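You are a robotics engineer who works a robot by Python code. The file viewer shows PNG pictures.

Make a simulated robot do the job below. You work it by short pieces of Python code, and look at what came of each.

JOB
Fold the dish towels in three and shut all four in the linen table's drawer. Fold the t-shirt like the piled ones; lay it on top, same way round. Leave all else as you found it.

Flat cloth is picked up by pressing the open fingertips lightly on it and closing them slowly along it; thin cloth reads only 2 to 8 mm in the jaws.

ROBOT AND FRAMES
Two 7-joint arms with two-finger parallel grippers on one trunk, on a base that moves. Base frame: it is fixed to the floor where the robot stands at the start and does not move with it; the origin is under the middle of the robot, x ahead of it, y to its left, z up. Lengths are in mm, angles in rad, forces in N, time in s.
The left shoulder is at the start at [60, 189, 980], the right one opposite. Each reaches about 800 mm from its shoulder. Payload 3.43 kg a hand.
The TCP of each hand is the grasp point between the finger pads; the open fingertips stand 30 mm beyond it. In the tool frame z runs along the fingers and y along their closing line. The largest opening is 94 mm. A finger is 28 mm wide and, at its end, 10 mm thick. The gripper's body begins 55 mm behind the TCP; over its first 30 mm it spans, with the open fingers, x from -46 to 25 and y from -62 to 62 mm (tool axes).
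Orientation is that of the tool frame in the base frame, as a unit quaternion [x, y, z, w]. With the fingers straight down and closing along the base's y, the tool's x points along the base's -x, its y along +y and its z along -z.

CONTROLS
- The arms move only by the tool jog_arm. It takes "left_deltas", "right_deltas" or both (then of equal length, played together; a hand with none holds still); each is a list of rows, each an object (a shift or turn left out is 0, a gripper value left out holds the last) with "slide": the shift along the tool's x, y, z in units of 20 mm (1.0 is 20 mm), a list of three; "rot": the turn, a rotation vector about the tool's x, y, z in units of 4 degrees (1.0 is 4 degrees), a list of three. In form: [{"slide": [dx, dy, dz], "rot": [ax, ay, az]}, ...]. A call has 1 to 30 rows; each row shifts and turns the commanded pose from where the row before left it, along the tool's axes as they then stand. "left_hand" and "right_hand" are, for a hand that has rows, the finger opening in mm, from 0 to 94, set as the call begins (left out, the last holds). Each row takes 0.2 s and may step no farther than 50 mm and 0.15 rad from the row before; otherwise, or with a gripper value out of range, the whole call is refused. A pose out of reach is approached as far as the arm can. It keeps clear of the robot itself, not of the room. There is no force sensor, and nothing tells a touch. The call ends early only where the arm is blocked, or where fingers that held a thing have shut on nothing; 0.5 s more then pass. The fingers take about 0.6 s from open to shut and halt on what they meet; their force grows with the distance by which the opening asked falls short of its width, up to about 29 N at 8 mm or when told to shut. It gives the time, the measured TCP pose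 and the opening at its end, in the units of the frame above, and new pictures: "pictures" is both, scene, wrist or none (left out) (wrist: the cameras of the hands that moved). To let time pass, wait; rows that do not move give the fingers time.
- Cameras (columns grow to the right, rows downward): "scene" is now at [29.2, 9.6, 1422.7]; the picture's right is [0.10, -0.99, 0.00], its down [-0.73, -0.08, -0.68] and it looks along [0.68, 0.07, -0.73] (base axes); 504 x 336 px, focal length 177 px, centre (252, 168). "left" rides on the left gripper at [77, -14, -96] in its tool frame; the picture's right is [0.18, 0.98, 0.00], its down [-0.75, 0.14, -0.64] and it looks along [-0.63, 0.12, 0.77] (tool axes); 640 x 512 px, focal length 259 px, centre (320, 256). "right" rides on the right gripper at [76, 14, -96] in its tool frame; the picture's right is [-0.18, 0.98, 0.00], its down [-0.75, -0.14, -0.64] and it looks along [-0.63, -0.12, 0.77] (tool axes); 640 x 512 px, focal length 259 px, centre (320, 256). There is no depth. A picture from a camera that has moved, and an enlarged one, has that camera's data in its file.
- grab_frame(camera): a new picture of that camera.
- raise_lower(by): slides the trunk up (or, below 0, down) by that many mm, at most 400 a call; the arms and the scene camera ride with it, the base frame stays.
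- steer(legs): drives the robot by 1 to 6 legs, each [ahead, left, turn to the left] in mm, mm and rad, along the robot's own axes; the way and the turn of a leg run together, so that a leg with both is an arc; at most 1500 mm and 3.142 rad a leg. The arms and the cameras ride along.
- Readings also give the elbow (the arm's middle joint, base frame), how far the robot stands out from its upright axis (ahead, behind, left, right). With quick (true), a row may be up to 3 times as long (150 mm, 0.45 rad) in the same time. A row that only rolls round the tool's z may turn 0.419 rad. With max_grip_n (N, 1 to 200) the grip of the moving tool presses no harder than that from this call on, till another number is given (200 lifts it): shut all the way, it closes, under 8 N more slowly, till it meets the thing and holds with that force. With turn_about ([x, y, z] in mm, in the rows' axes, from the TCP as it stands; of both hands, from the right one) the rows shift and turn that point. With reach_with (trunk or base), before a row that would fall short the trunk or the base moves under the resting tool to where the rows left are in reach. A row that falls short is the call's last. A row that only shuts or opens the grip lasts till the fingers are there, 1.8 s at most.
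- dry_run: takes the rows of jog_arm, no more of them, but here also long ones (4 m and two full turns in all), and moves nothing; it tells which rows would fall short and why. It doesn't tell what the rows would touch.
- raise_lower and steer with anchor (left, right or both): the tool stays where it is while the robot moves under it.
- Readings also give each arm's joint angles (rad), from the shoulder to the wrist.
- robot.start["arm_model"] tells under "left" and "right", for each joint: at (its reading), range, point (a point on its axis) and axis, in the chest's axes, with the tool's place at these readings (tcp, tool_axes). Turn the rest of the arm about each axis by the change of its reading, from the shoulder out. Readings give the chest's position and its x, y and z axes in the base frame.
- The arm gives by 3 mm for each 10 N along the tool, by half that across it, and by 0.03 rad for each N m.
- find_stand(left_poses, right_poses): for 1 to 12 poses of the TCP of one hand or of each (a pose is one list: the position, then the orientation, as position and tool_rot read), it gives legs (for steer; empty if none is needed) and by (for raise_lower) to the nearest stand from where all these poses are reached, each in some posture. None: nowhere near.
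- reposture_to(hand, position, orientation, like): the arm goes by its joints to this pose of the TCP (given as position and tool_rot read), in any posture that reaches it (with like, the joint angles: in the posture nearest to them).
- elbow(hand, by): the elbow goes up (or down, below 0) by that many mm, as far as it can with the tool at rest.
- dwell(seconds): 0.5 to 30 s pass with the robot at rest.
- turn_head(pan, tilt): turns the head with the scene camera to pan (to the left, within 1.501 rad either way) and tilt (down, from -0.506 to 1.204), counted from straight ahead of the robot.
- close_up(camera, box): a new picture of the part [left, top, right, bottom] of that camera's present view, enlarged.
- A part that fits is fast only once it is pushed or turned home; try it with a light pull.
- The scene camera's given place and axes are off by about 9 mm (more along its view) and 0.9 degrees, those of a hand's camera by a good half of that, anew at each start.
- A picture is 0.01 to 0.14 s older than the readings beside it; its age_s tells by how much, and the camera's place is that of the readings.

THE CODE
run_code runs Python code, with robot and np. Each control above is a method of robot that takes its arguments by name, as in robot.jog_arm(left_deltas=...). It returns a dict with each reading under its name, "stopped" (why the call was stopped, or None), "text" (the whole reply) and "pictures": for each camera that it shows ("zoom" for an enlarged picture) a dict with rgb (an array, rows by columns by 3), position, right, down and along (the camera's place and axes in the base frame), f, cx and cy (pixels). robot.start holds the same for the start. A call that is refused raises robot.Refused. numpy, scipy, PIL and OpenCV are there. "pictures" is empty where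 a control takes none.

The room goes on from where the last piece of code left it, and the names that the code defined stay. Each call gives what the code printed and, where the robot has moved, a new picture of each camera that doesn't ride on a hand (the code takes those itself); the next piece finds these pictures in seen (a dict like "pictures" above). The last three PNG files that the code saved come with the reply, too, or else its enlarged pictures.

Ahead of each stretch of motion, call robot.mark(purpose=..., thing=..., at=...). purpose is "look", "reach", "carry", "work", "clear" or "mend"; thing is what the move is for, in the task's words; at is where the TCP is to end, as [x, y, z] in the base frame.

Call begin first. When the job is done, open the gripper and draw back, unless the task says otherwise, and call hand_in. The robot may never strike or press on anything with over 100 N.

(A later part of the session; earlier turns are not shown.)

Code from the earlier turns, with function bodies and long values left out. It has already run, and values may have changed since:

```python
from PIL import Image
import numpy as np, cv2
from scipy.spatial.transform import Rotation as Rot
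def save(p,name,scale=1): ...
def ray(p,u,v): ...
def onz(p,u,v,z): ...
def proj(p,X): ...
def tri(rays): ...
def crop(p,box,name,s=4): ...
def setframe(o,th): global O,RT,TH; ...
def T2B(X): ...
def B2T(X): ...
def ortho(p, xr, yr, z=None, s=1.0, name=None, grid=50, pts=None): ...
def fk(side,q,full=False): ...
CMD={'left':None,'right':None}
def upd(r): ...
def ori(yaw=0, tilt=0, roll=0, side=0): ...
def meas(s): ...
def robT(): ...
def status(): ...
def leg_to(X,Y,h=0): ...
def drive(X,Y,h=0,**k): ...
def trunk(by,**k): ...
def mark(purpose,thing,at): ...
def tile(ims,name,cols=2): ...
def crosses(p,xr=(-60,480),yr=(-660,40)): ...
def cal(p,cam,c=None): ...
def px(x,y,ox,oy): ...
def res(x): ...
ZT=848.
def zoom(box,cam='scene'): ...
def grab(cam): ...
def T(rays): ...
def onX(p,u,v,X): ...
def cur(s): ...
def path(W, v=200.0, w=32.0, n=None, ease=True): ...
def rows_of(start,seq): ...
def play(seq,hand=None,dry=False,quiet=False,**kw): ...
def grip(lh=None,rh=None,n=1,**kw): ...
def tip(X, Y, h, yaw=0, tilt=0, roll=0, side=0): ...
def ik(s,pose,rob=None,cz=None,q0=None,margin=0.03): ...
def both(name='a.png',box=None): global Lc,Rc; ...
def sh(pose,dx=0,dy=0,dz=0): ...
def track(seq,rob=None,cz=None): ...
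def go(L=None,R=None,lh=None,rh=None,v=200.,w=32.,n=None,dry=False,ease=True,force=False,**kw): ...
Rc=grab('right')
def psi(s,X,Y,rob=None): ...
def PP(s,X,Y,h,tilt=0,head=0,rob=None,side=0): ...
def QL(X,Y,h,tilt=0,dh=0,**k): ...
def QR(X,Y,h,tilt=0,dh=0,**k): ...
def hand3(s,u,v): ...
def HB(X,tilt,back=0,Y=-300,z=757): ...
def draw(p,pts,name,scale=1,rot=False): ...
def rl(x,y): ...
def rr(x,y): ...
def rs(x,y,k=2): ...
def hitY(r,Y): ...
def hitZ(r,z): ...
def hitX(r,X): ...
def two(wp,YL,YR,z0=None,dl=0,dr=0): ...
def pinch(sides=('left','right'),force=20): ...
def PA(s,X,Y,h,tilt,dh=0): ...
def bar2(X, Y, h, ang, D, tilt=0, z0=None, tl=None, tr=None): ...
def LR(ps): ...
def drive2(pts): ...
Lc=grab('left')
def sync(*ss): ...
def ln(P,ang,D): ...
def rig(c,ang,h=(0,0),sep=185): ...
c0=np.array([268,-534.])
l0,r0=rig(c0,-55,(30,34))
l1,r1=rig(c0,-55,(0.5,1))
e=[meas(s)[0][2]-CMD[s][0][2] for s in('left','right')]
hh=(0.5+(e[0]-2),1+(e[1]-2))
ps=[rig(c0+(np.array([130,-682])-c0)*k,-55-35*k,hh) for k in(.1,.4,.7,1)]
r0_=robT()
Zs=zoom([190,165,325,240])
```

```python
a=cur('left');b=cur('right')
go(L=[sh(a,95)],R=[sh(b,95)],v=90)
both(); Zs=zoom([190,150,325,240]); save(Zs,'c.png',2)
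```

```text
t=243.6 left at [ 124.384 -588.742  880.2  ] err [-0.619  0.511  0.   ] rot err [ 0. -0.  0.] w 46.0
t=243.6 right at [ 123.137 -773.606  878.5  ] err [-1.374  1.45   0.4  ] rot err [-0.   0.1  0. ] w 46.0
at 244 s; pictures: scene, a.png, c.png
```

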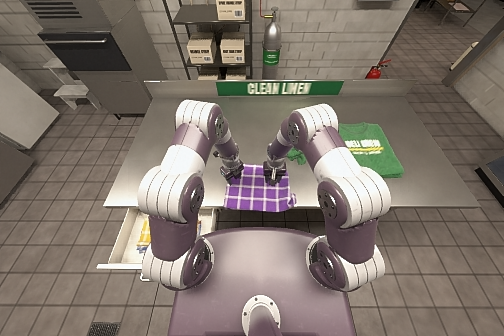

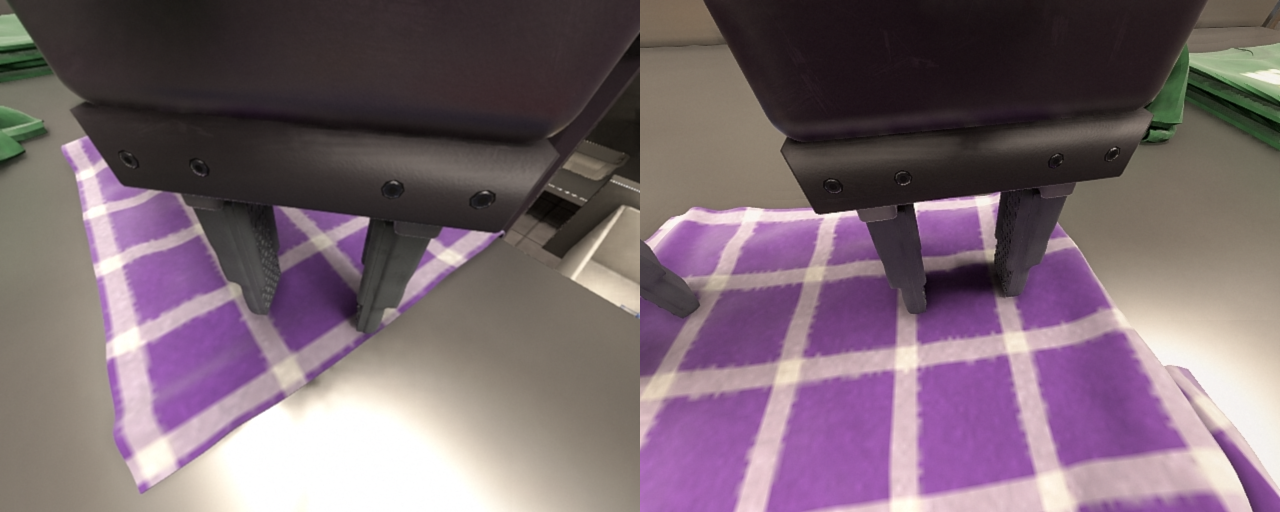

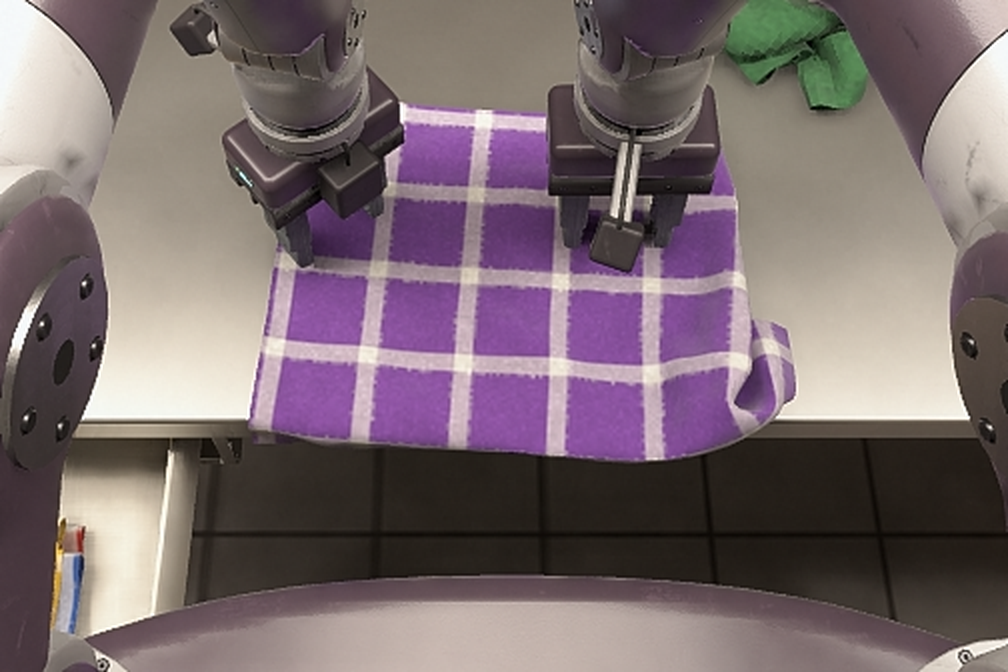

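```python
a=cur('left');b=cur('right')
go(L=[sh(a,0,0,-2.2),sh(a,4,0,-2.4),sh(a,80,0,-2.4)],R=[sh(b,0,0,-2.5),sh(b,4,0,-3),sh(b,88,0,-3.5)],v=[12,30,70])
both(); Zs=zoom([190,140,325,230]); save(Zs,'c.png',2)
```

```text
t=245.8 left at [ 204.068 -588.624  879.4  ] err [-0.936  0.629  1.6  ] rot err [0.1 0.1 0. ] w 46.0
t=245.8 right at [ 211.2   -774.104  876.3  ] err [-1.31   0.952  1.7  ] rot err [-0.1  0.2  0.1] w 46.0
at 246 s; pictures: scene, a.png, c.png
```

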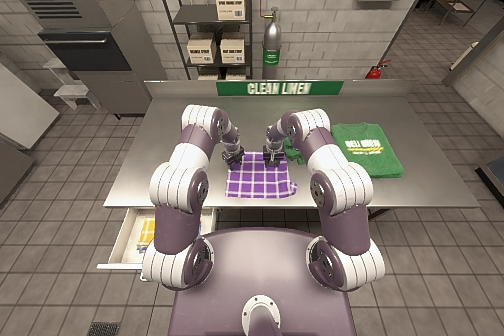

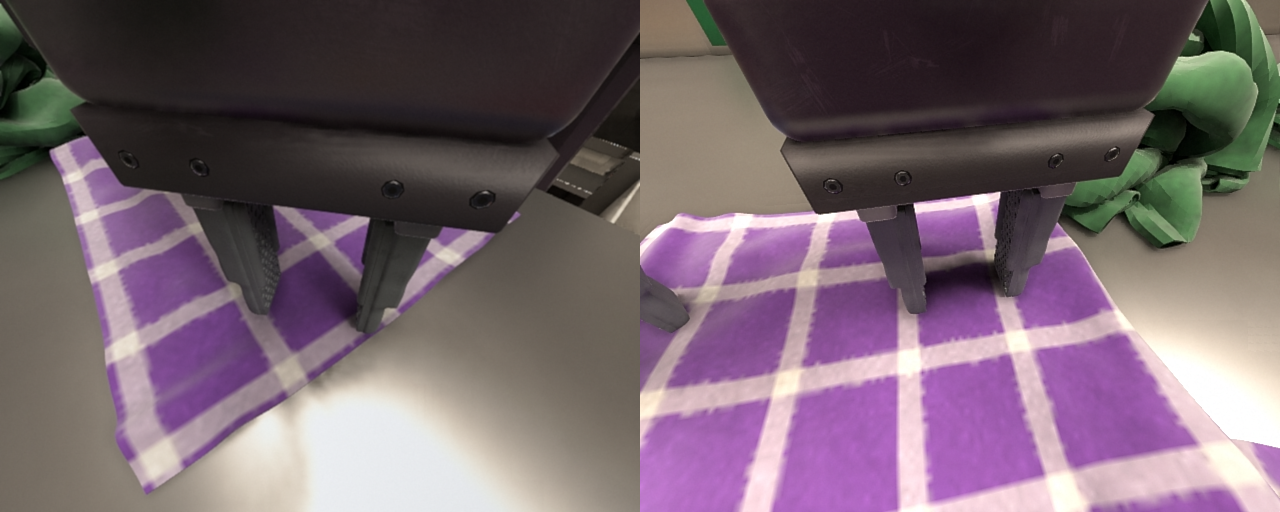

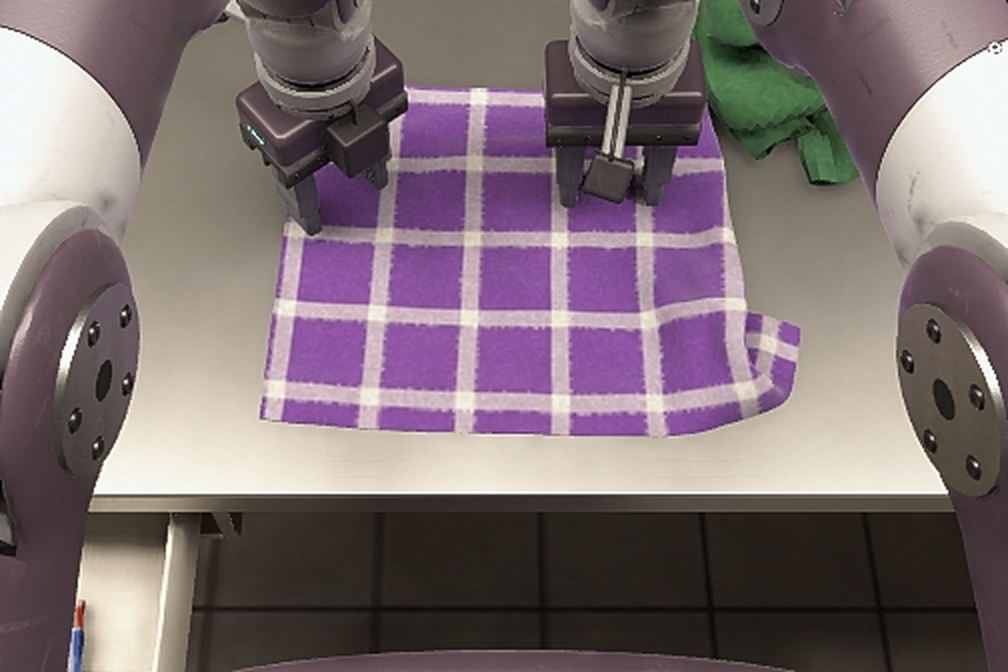

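```python
a=cur('left');b=cur('right'); c=np.array([174,-678,0.])
def rotp(pose,c,ang,d):
    Rz=Rot.from_euler('z',ang,degrees=True).as_matrix(); return (Rz@(pose[0]-c)+c+np.array([d[0],d[1],0]),Rz@pose[1])
ks=(.33,.66,1)
go(L=[rotp(a,c,45*k,(-2*k,8*k)) for k in ks],R=[rotp(b,c,45*k,(-2*k,8*k)) for k in ks],v=80,w=25)
Zs=zoom([190,140,325,230]); save(Zs,'c.png',2); ortho(Zs,(-30,430),(-900,-440),z=849,s=2,name='b.png')
```

```text
t=248.5 left at [ 131.35  -584.762  879.8  ] err [0.181 0.562 2.   ] rot err [ 0.2  0.2 -0.4] w 45.8
t=248.5 right at [ 267.033 -709.727  875.7  ] err [-0.827  1.671  1.1  ] rot err [-0.3 -0.   0.1] w 46.0
at 248 s; pictures: scene, c.png, b.png
```

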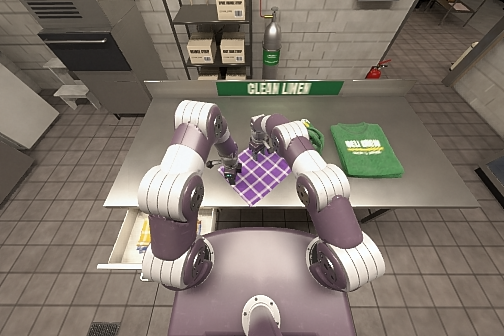

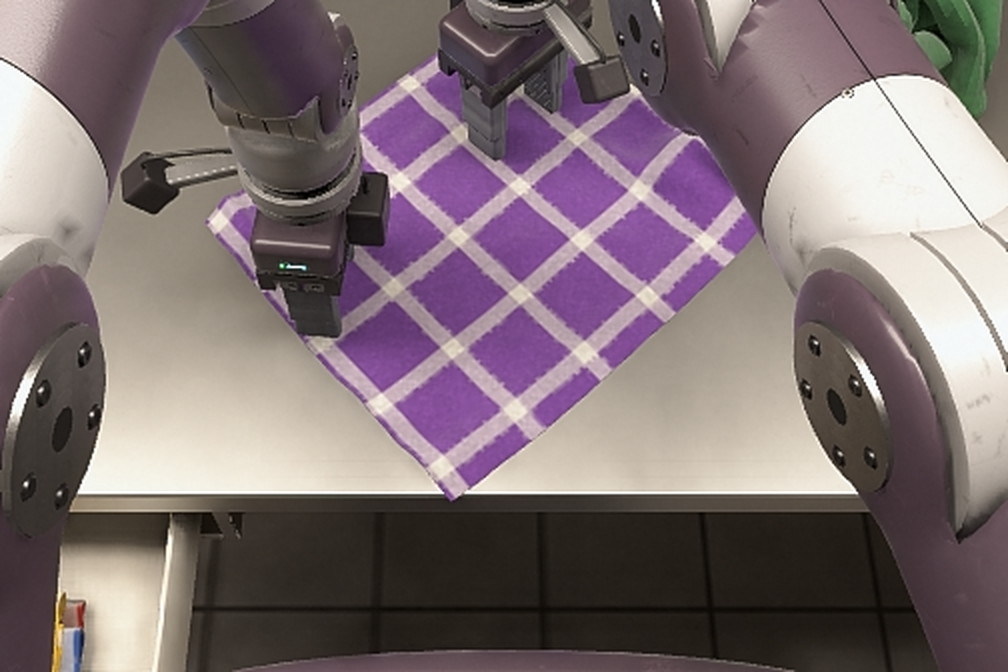

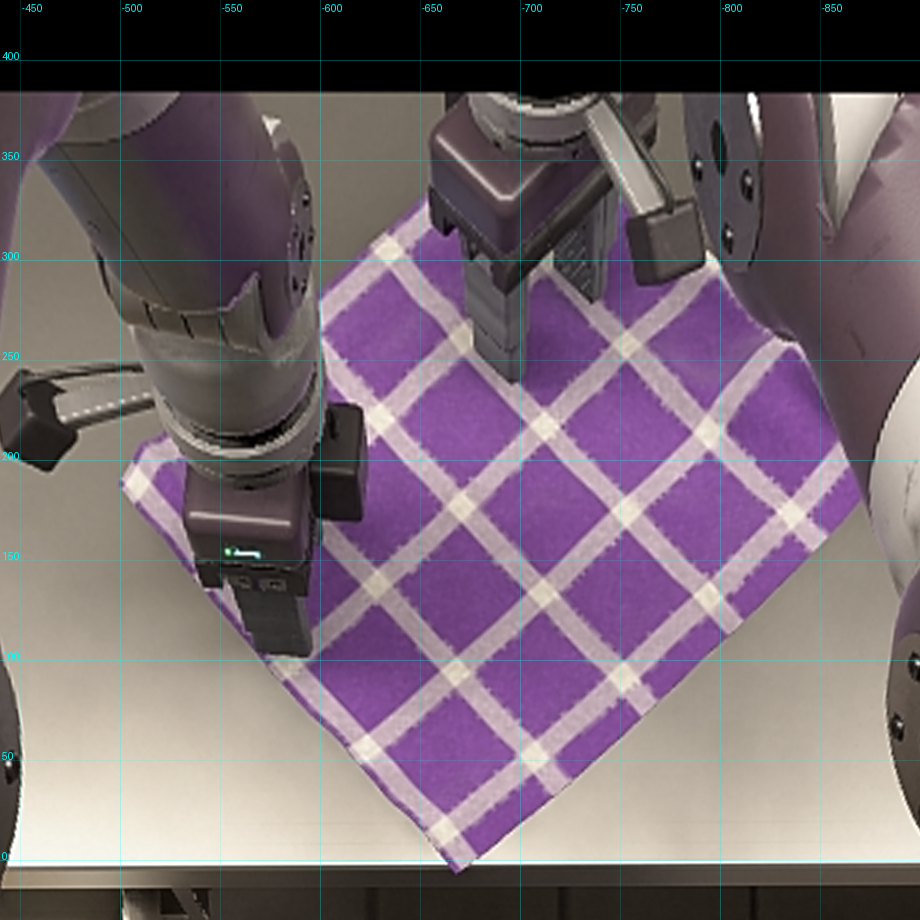

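```python
ang=-47.5; PL=np.array([260.5,-592.5]); PR=np.array([87.5,-756.5])
mark('reach','purple dish towel, fold line',[PL[0],PL[1],900])
go(L=[PP('left',133,-584,22,0,-96),PP('left',185,-560,36,0,-115),PP('left',*PL,26,0,ang-90)],
   R=[PP('right',265,-711,22,0,45),PP('right',185,-775,36,0,44),PP('right',*PR,26,0,ang+90)],v=[70,150,150])
both(); tile([ortho(Lc,(PL[0]-70,PL[0]+70),(PL[1]-70,PL[1]+70),z=849,s=4,grid=10,pts=[PL]),ortho(Rc,(PR[0]-70,PR[0]+70),(PR[1]-70,PR[1]+70),z=849,s=4,grid=10,pts=[PR])],'b.png')
```

```text
t=250.9 left at [ 260.279 -591.809  903.8  ] err [-0.221  0.691 -0.2  ] rot err [ 0.2  0.3 -0.1] w 46.0
t=250.9 right at [  85.751 -755.415  902.2  ] err [-1.749  1.085  0.5  ] rot err [-0.2  0.   0. ] w 46.0
at 251 s; pictures: scene, a.png, b.png
```

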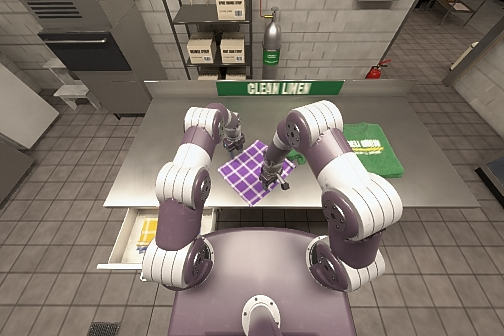

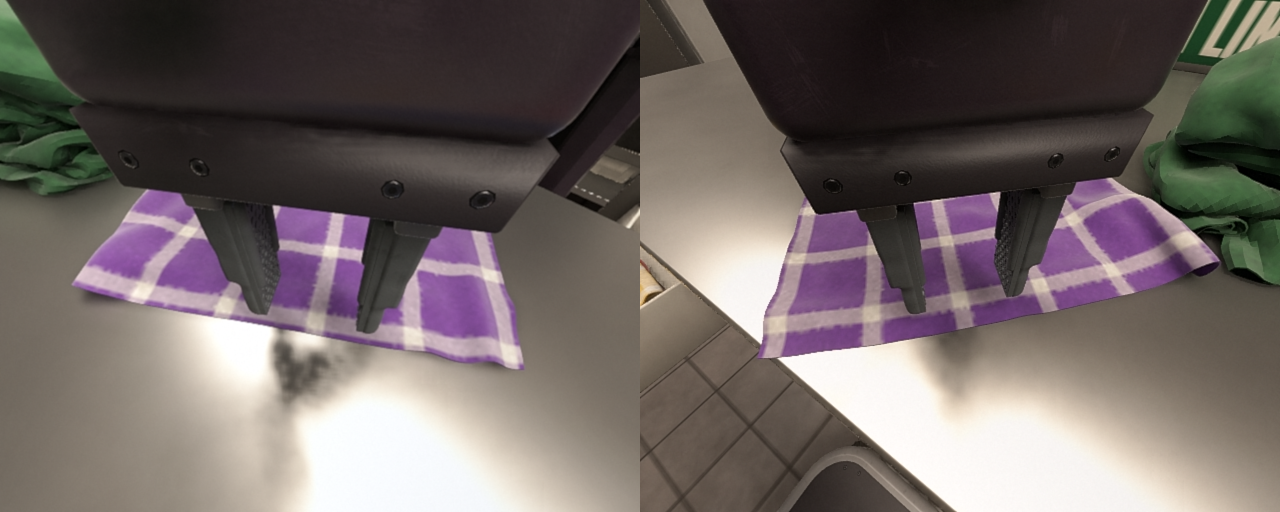

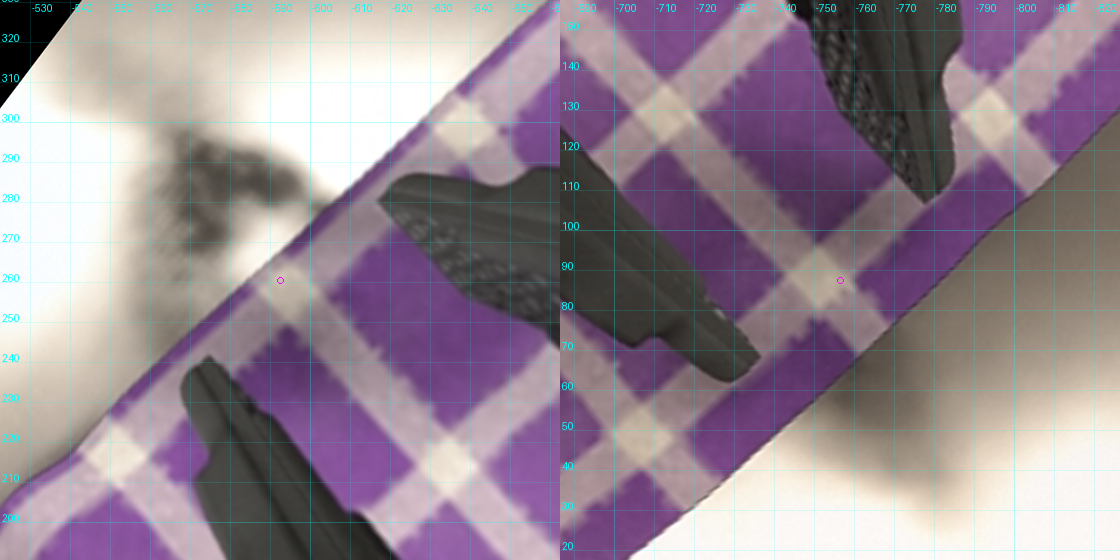

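```python
status()
```

```text
t 250.9 robot [-302.933 -700.197    0.006] chest z 1182.3
  left [ 260.279 -591.809  903.8  ] z-axis [-0.005  0.003 -1.   ] y-axis [ 0.674 -0.738 -0.006] w 46.0 q [-0.159, 0.995, 0.26, 1.14, -0.005, 0.752, -2.238]
  right [  85.751 -755.415  902.2  ] z-axis [-0.    -0.003 -1.   ] y-axis [-0.676  0.737 -0.002] w 46.0 q [-0.398, 0.485, 0.67, 1.674, -0.01, 0.311, -0.335]
at 251 s; pictures: none, as the robot has not moved
```

```python
S=grab('scene'); 
ortho(S,(-300,760),(-1500,-50),s=0.8,name='o.png')
both('a.png')
Image.fromarray(S['rgb']).resize((1008,672),Image.LANCZOS).save('s.png')
```

```text
at 251 s; pictures: o.png, a.png, s.png
```

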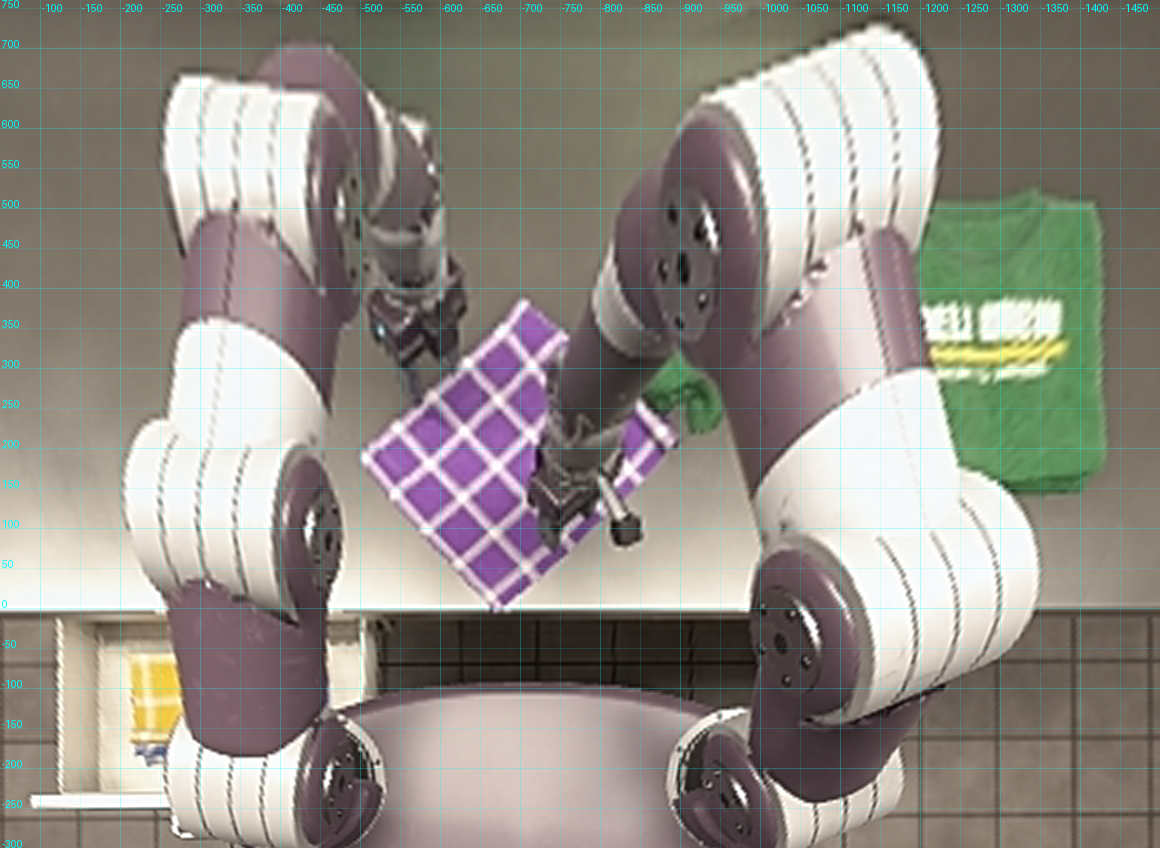

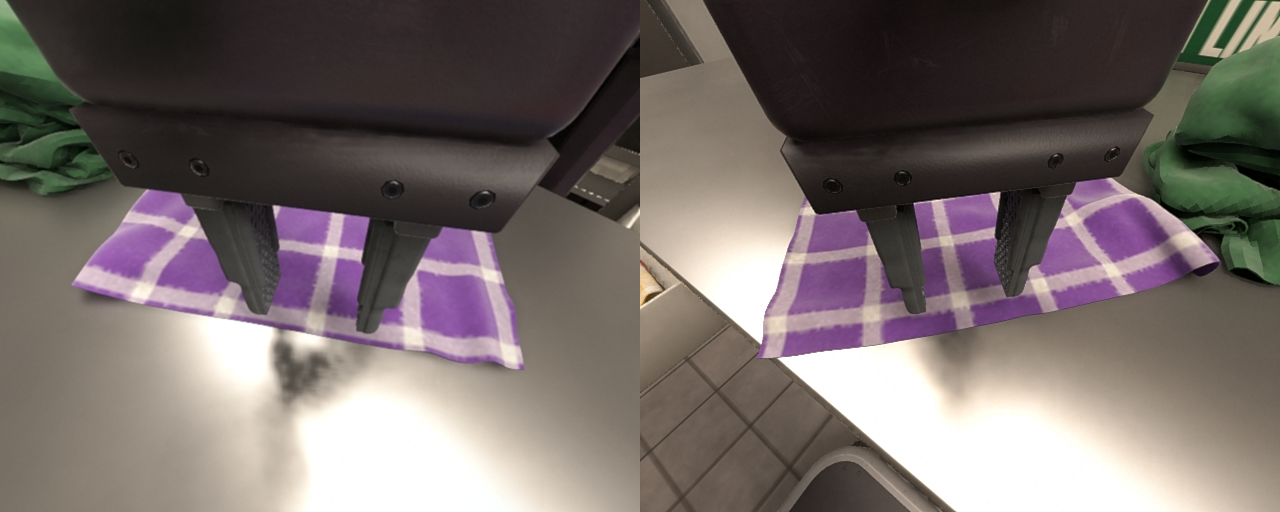

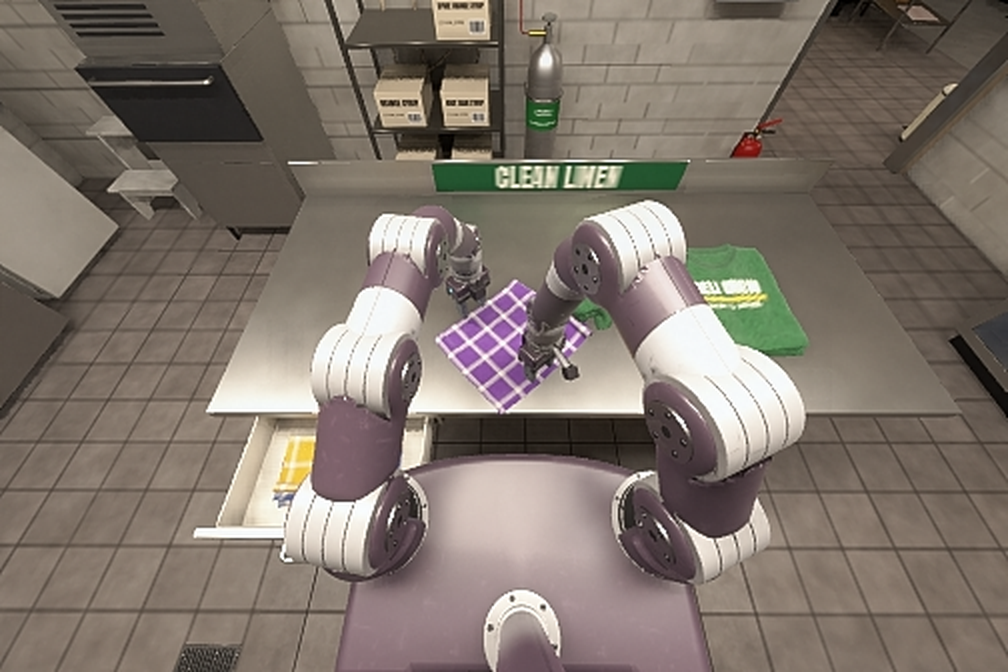

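```python
sync()
ang=-47.5
PL=(256,-598);PR=(85.5,-755)
mark('reach','purple dish towel',[PL[0],PL[1],ZT+30])
go(L=[PP('left',*PL,-1.5,0,ang-90)],R=[PP('right',*PR,-1.5,0,ang+90)],v=70)
```

```text
t=251.8 left at [ 255.57  -597.523  879.3  ] err [-0.43   0.477  2.8  ] rot err [-0.1 -0.5 -0.1] w 45.8
t=251.8 right at [  85.747 -754.693  877.1  ] err [0.247 0.307 2.9  ] rot err [-0.2  0.   0. ] w 46.0
at 252 s; pictures: scene
```

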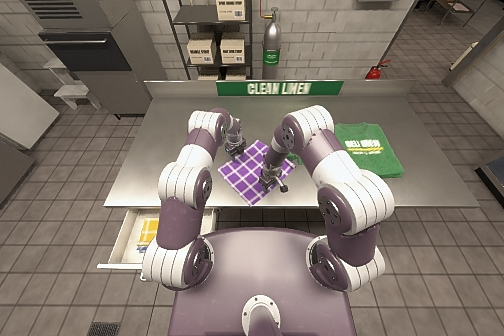

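```python
pinch()
both('a.png')
```

```text
t=254.9 left at [ 255.711 -597.91   879.   ] err [-0.289  0.09   2.5  ] rot err [ 0.  -0.4  0.1] w 10.7
t=254.9 right at [  86.3   -754.441  876.9  ] err [0.8   0.559 2.7  ] rot err [-0.  -0.2  0.1] w 10.9
t=256.0 left at [ 255.711 -597.91   879.   ] err [-0.289  0.09   2.5  ] rot err [-0.  -0.3  0.1] w 9.9
t=256.0 right at [  86.049 -754.248  877.   ] err [0.549 0.752 2.8  ] rot err [ 0.1 -0.3  0.1] w 9.9
at 256 s; pictures: scene, a.png
```

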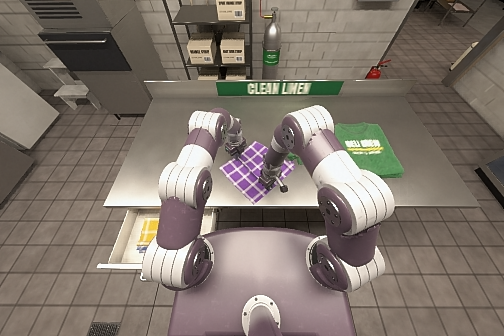

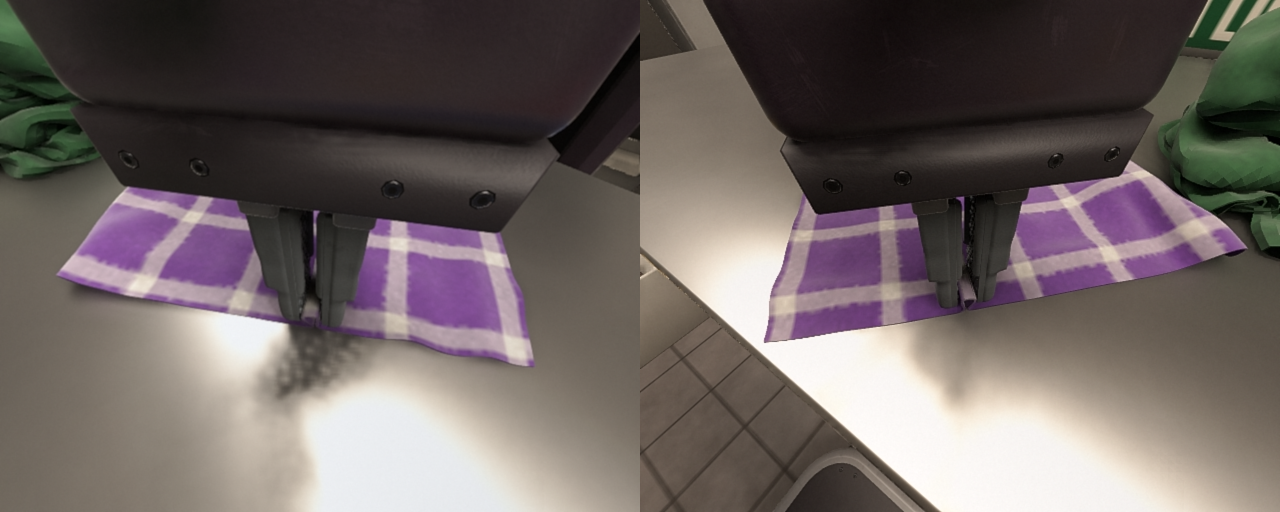

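```python
D=231
ps=[bar2(172,-679,60,-46,D,0),bar2(168,-688,170,-28,D,6),bar2(145,-697,250,-9,D,14),bar2(128,-700,280,0,D,20)]
mark('carry','purple dish towel',[128,-700,ZT+310])
go(**LR(ps),v=[110,150,150,120],max_grip_n=20)
both('a.png')
S=grab('scene'); Image.fromarray(S['rgb']).resize((1008,672),Image.LANCZOS).save('s.png')
status()
```

```text
t=259.3 left at [ 115.3   -581.724 1155.7  ] err [-2.636  0.778 -1.29 ] rot err [-0.1 -0.3 -0.2] w 9.4
t=259.3 right at [ 117.168 -818.907 1154.4  ] err [-0.768 -1.406 -0.291] rot err [ 0.3  0.2 -0.2] w 9.9
t 259.3 robot [-302.933 -700.197    0.006] chest z 1185.2
  left [ 115.3   -581.724 1155.7  ] z-axis [ 0.34  -0.07  -0.938] y-axis [0.94  0.008 0.34 ] w 9.4 q [-0.19, -0.108, 0.347, 2.002, 0.005, 0.543, -1.384]
  right [ 117.168 -818.907 1154.4  ] z-axis [ 0.332  0.07  -0.941] y-axis [-0.943  0.017 -0.332] w 9.9 q [-0.197, -0.138, 0.426, 1.939, 0.007, 0.565, -1.375]
at 260 s; pictures: scene, a.png, s.png
```

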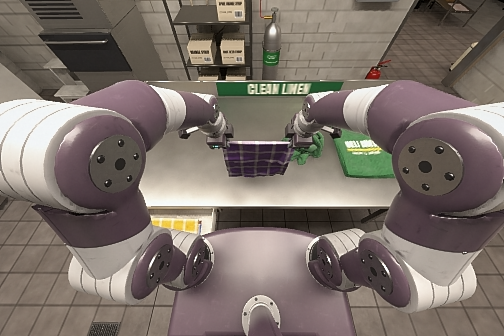

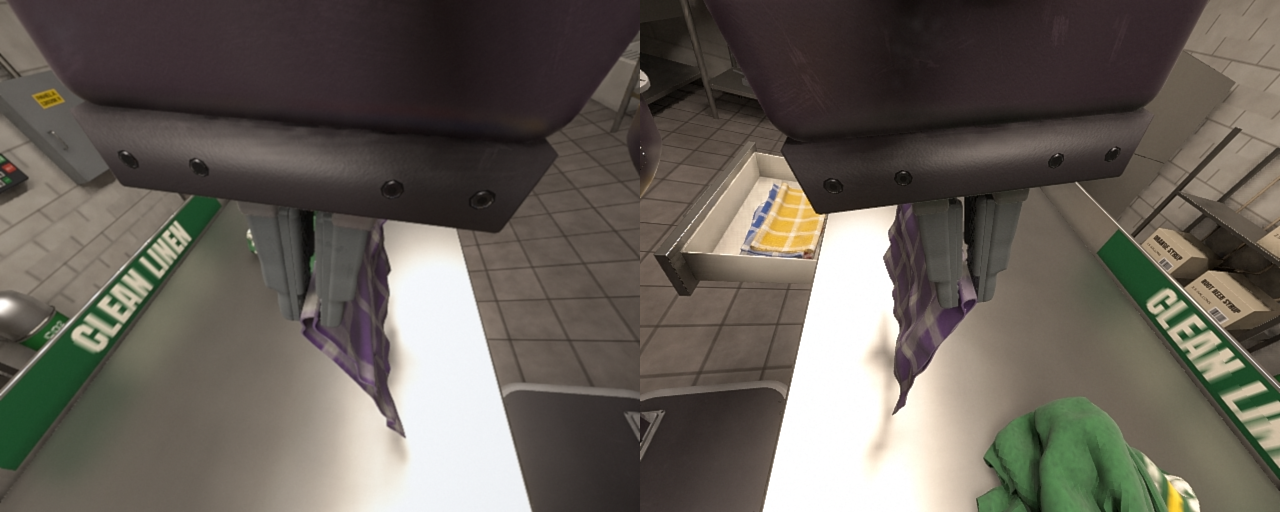

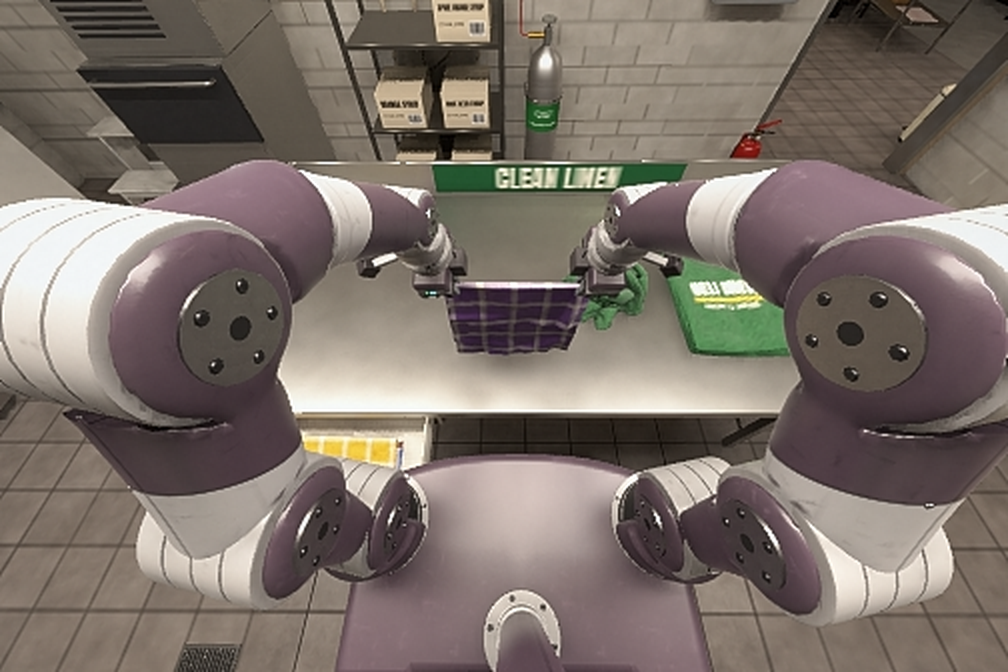

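```python
Zs=zoom([205,125,305,192]); Image.fromarray(Zs['rgb']).resize((1008,672),Image.LANCZOS).save('s.png')
Lc=zoom([200,50,380,320],'left'); Rc=zoom([280,80,440,330],'right')
tile([Image.fromarray(Lc['rgb']).rotate(180),Image.fromarray(Rc['rgb']).rotate(180)],'a.png')
print(Lc['rgb'].shape,Rc['rgb'].shape)
Lf=grab('left');Rf=grab('right')
print(hitY(ray(Lf,640-405,512-436),-570), hitY(ray(Rf,640-(894-640),512-414),-830))
```

```text
(512, 640, 3) (512, 640, 3)
[  98.872 -570.     938.503] [ 112.479 -830.     937.76 ]
at 261 s; pictures: s.png, a.png
```

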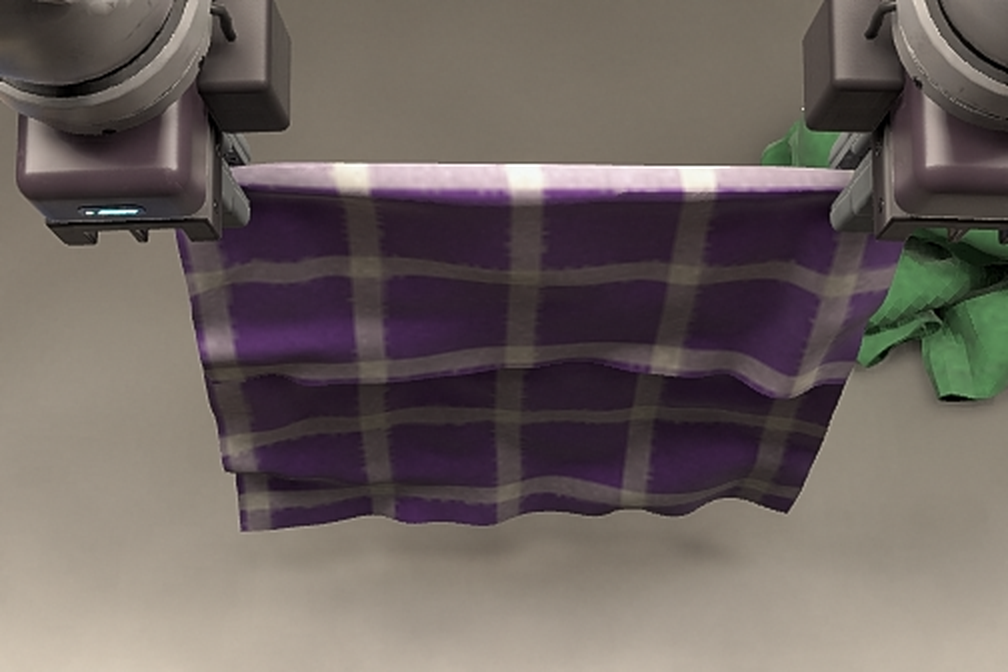

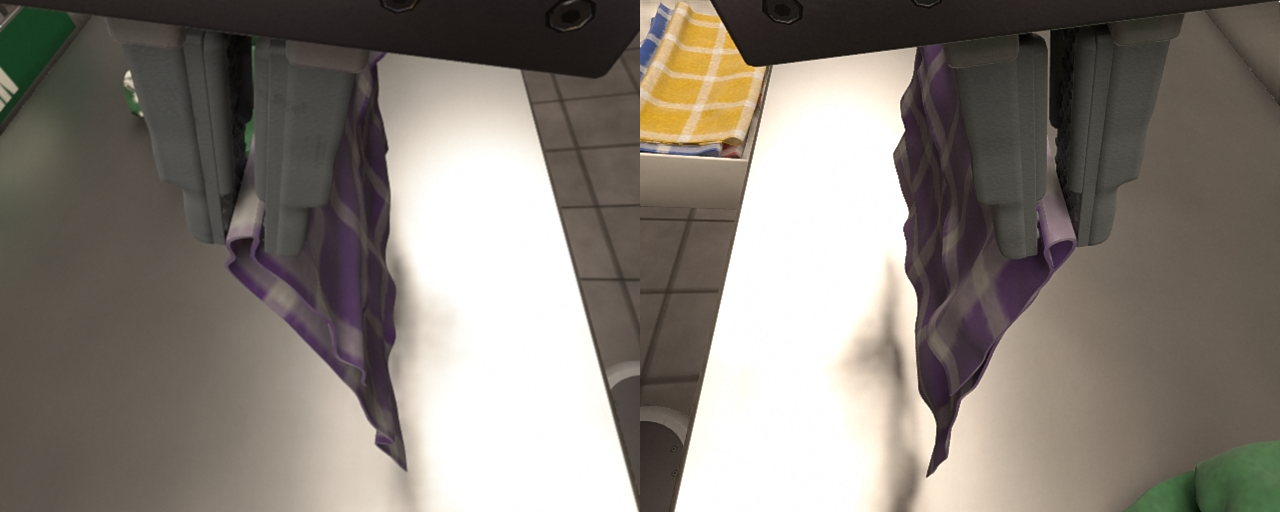

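```python
print('hem L',T([rs(240,530),rl(406,469)]))
print('hem R',T([rs(790,513),rr(928,477)]))
print('flap L',T([rs(212,378),rl(360,385)]))
print('kink L',T([rs(224,470),rl(377,443)]))
print('flap R',T([rs(843,385),rr(950,398)]))
print(Zs['rgb'].shape)
```

```text
hem L (array([ 109.923, -570.445,  911.226]), array([1.7, 1.7]))
hem R (array([ 130.651, -820.94 ,  890.373]), array([1.3, 1.3]))
flap L (array([ 112.864, -572.805, 1029.478]), array([0.6, 0.6]))
kink L (array([ 116.821, -569.389,  955.075]), array([3.2, 3.2]))
flap R (array([ 118.794, -824.389, 1015.251]), array([0.3, 0.3]))
(336, 504, 3)
at 261 s; pictures: none, as the robot has not moved
```

```python
mark('carry','purple dish towel',[-47,-286,ZT+310])
r=drive(-478,-286)
status()
S=grab('scene'); ortho(S,(-320,100),(-560,-20),z=750,s=1.6,name='o.png')
both('a.png')
```

```text
t 264.0 robot [-475.444 -280.569   -0.015] chest z 1185.2
  left [ -57.182 -166.782 1155.8  ] z-axis [ 0.34  -0.071 -0.938] y-axis [0.94  0.001 0.34 ] w 9.4 q [-0.19, -0.105, 0.347, 1.998, 0.005, 0.546, -1.386]
  right [ -57.509 -403.396 1154.2  ] z-axis [ 0.339  0.065 -0.938] y-axis [-0.941  0.025 -0.338] w 9.9 q [-0.202, -0.138, 0.426, 1.939, -0.005, 0.562, -1.363]
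at 264 s; pictures: scene, o.png, a.png
```

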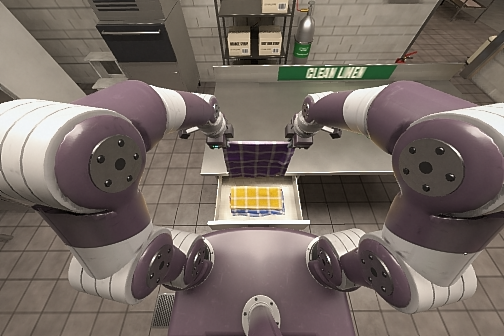

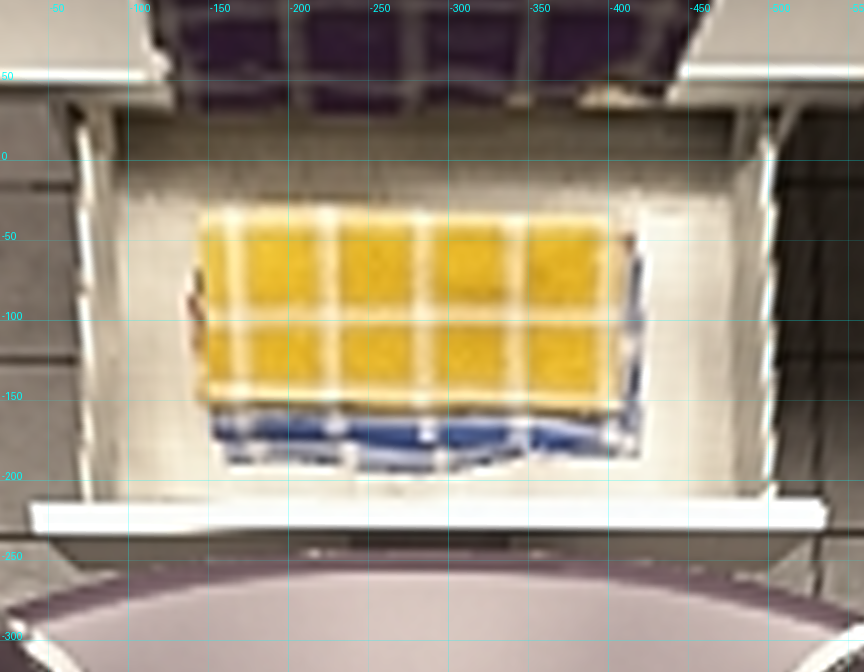

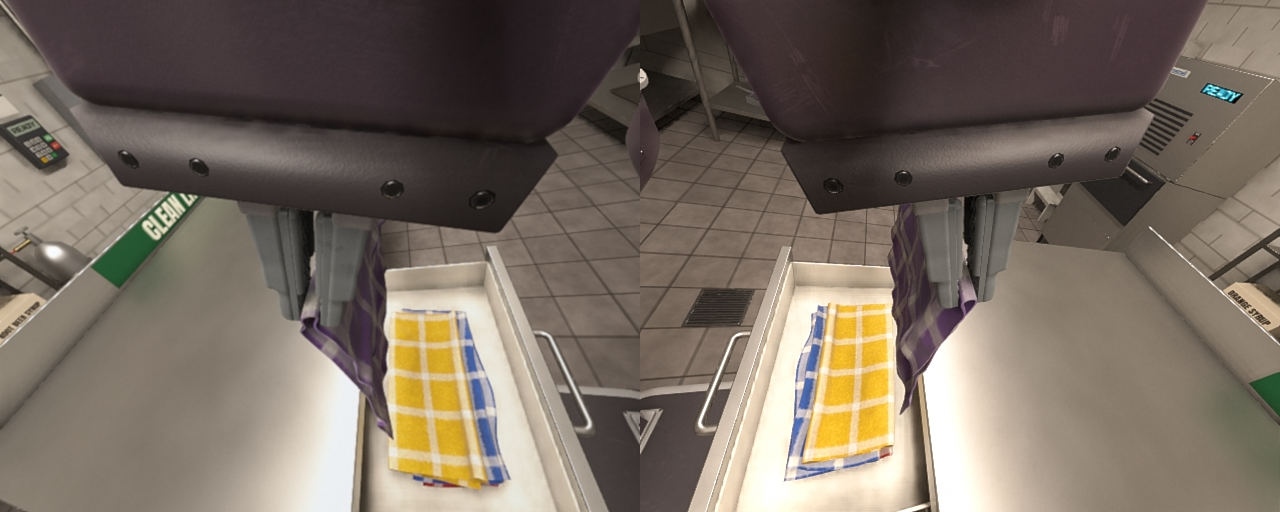

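```python
Z1=751; YL,YR=-168,-400
mark('work','purple dish towel',[-38,-284,Z1+148])
go(**two([(-95,345,12),(-160,290,3),(-168,256,0),(-152,232,0),(-38,116,0)],YL,YR,Z1),v=[140,120,60,70,100])
both('a.png')
S=grab('scene'); ortho(S,(-320,100),(-560,-20),z=752,s=1.6,name='o.png')
```

```text
t=268.9 left at [ -38.436 -166.309  897.1  ] err [-0.436  1.691  0.1  ] rot err [-0.5  0.1  0.1] w 9.1
t=268.9 right at [ -38.511 -398.65   894.9  ] err [-0.511  1.35   0.2  ] rot err [-0.3  0.  -0. ] w 9.9
at 269 s; pictures: scene, a.png, o.png
```

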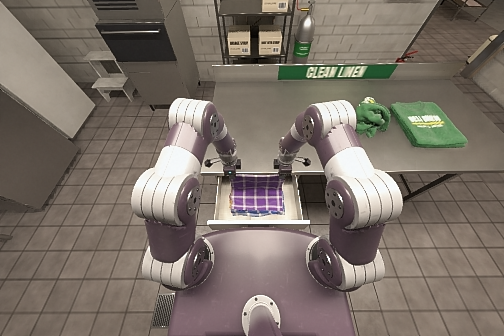

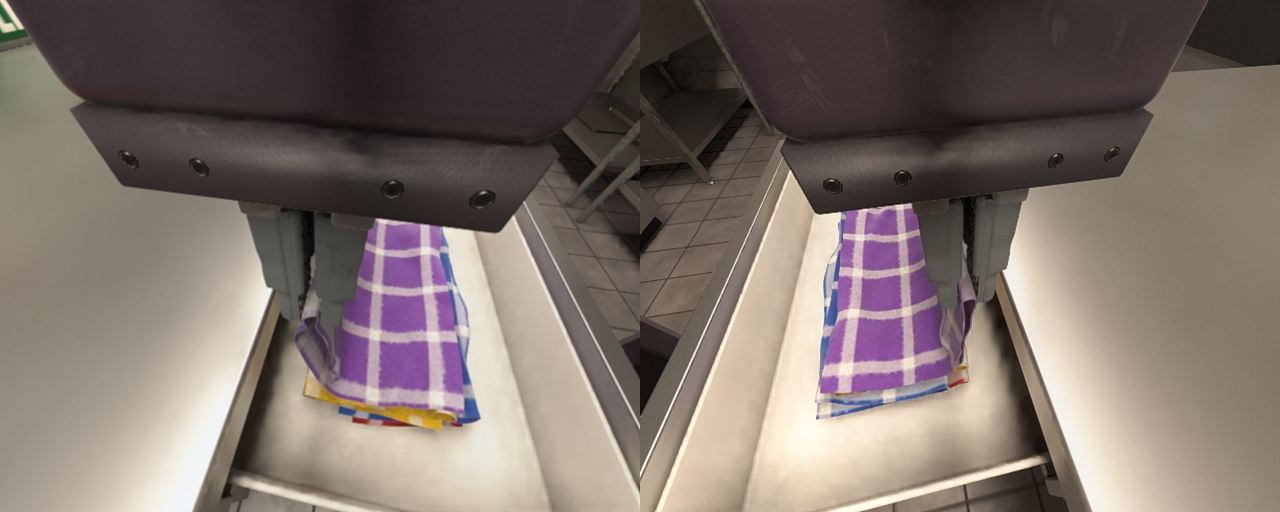

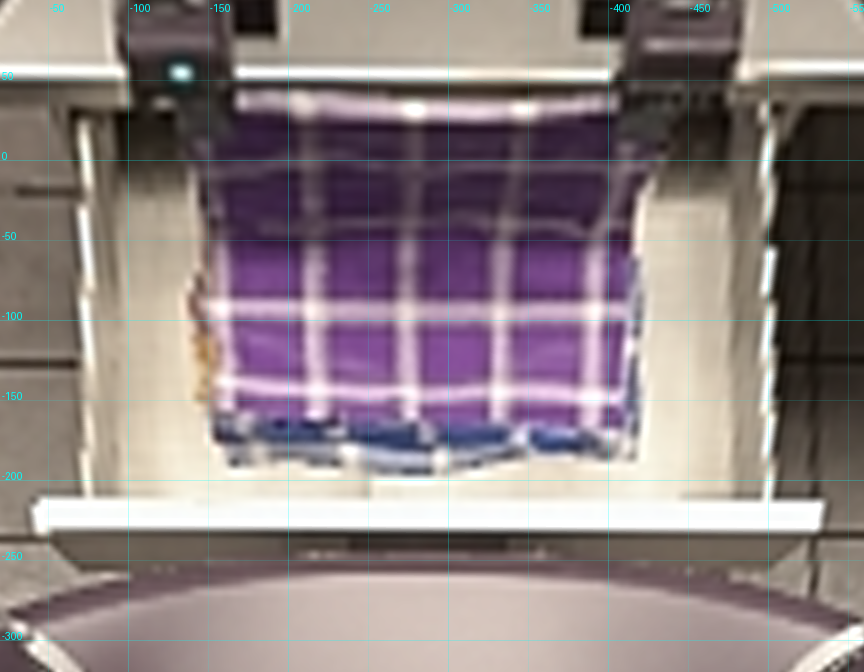

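```python
mark('work','purple dish towel',[-147,-284,Z1+45])
go(**two([(-57,102,0),(-92,64,0),(-122,32,-2),(-147,16,-4)],YL,YR,Z1),v=[80,90,90,70])
both('a.png')
S=grab('scene'); ortho(S,(-320,100),(-560,-20),z=755,s=1.6,name='o.png')
```

```text
t=271.5 left at [-146.016 -167.288  797.   ] err [-1.029  1.286 -0.156] rot err [-0.1  0.2 -0. ] w 9.1
t=271.5 right at [-145.571 -398.433  794.9  ] err [-0.596  1.038  0.062] rot err [ 0.1 -0.3  0.1] w 9.9
at 272 s; pictures: scene, a.png, o.png
```

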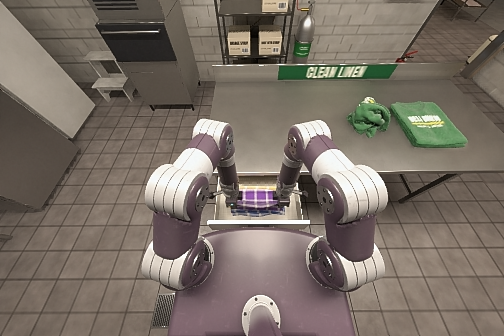

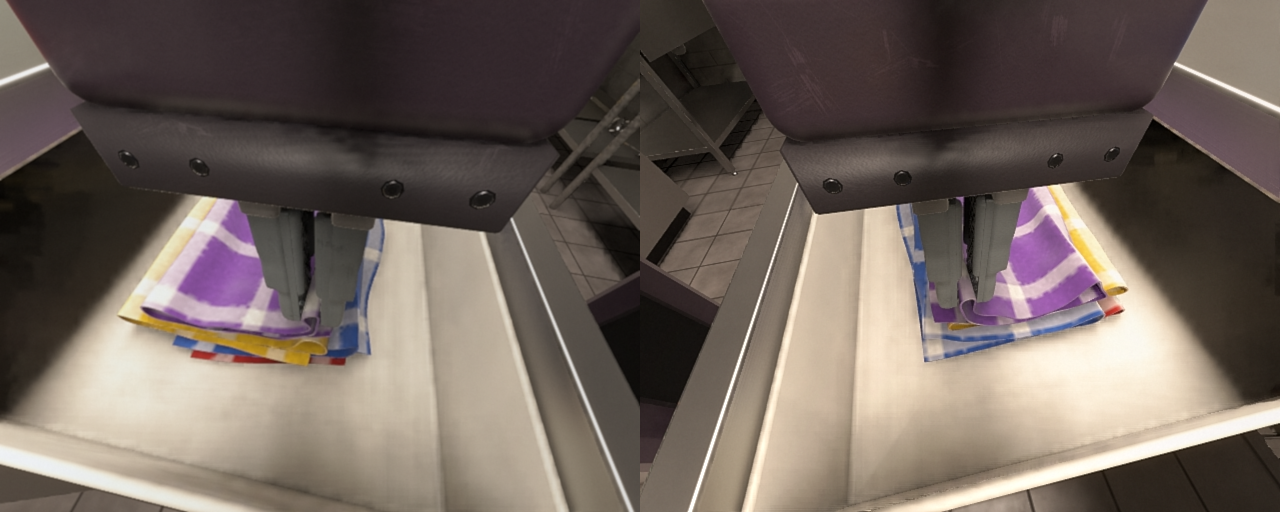

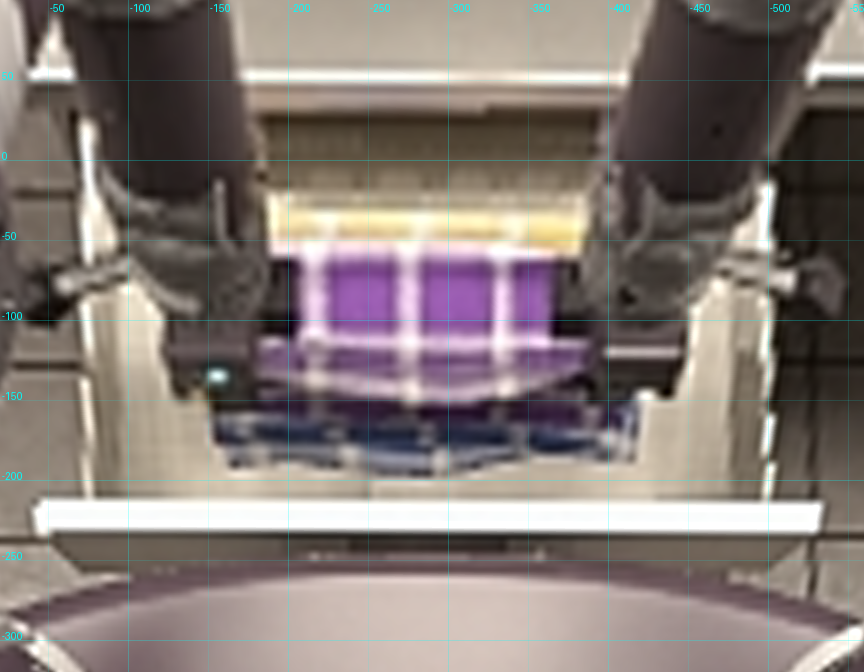

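```python
mark('clear','purple dish towel',[-140,-284,Z1+200])
go(**two([(-155,14,-5),(-177,12,-7),(-179,33,-6),(-140,170,0)],YL,YR,Z1),lh=28,rh=28,v=[25,45,70,160])
both('a.png')
S=grab('scene'); ortho(S,(-320,100),(-560,-20),z=757,s=1.6,name='o.png')
```

```text
t=274.3 left at [-141.109 -166.87   950.5  ] err [-1.109  1.13  -0.5  ] rot err [-0.  0. -0.] w 28.1
t=274.3 right at [-140.606 -398.459  949.2  ] err [-0.606  1.541  0.5  ] rot err [-0.1  0.2 -0. ] w 27.8
at 274 s; pictures: scene, a.png, o.png
```

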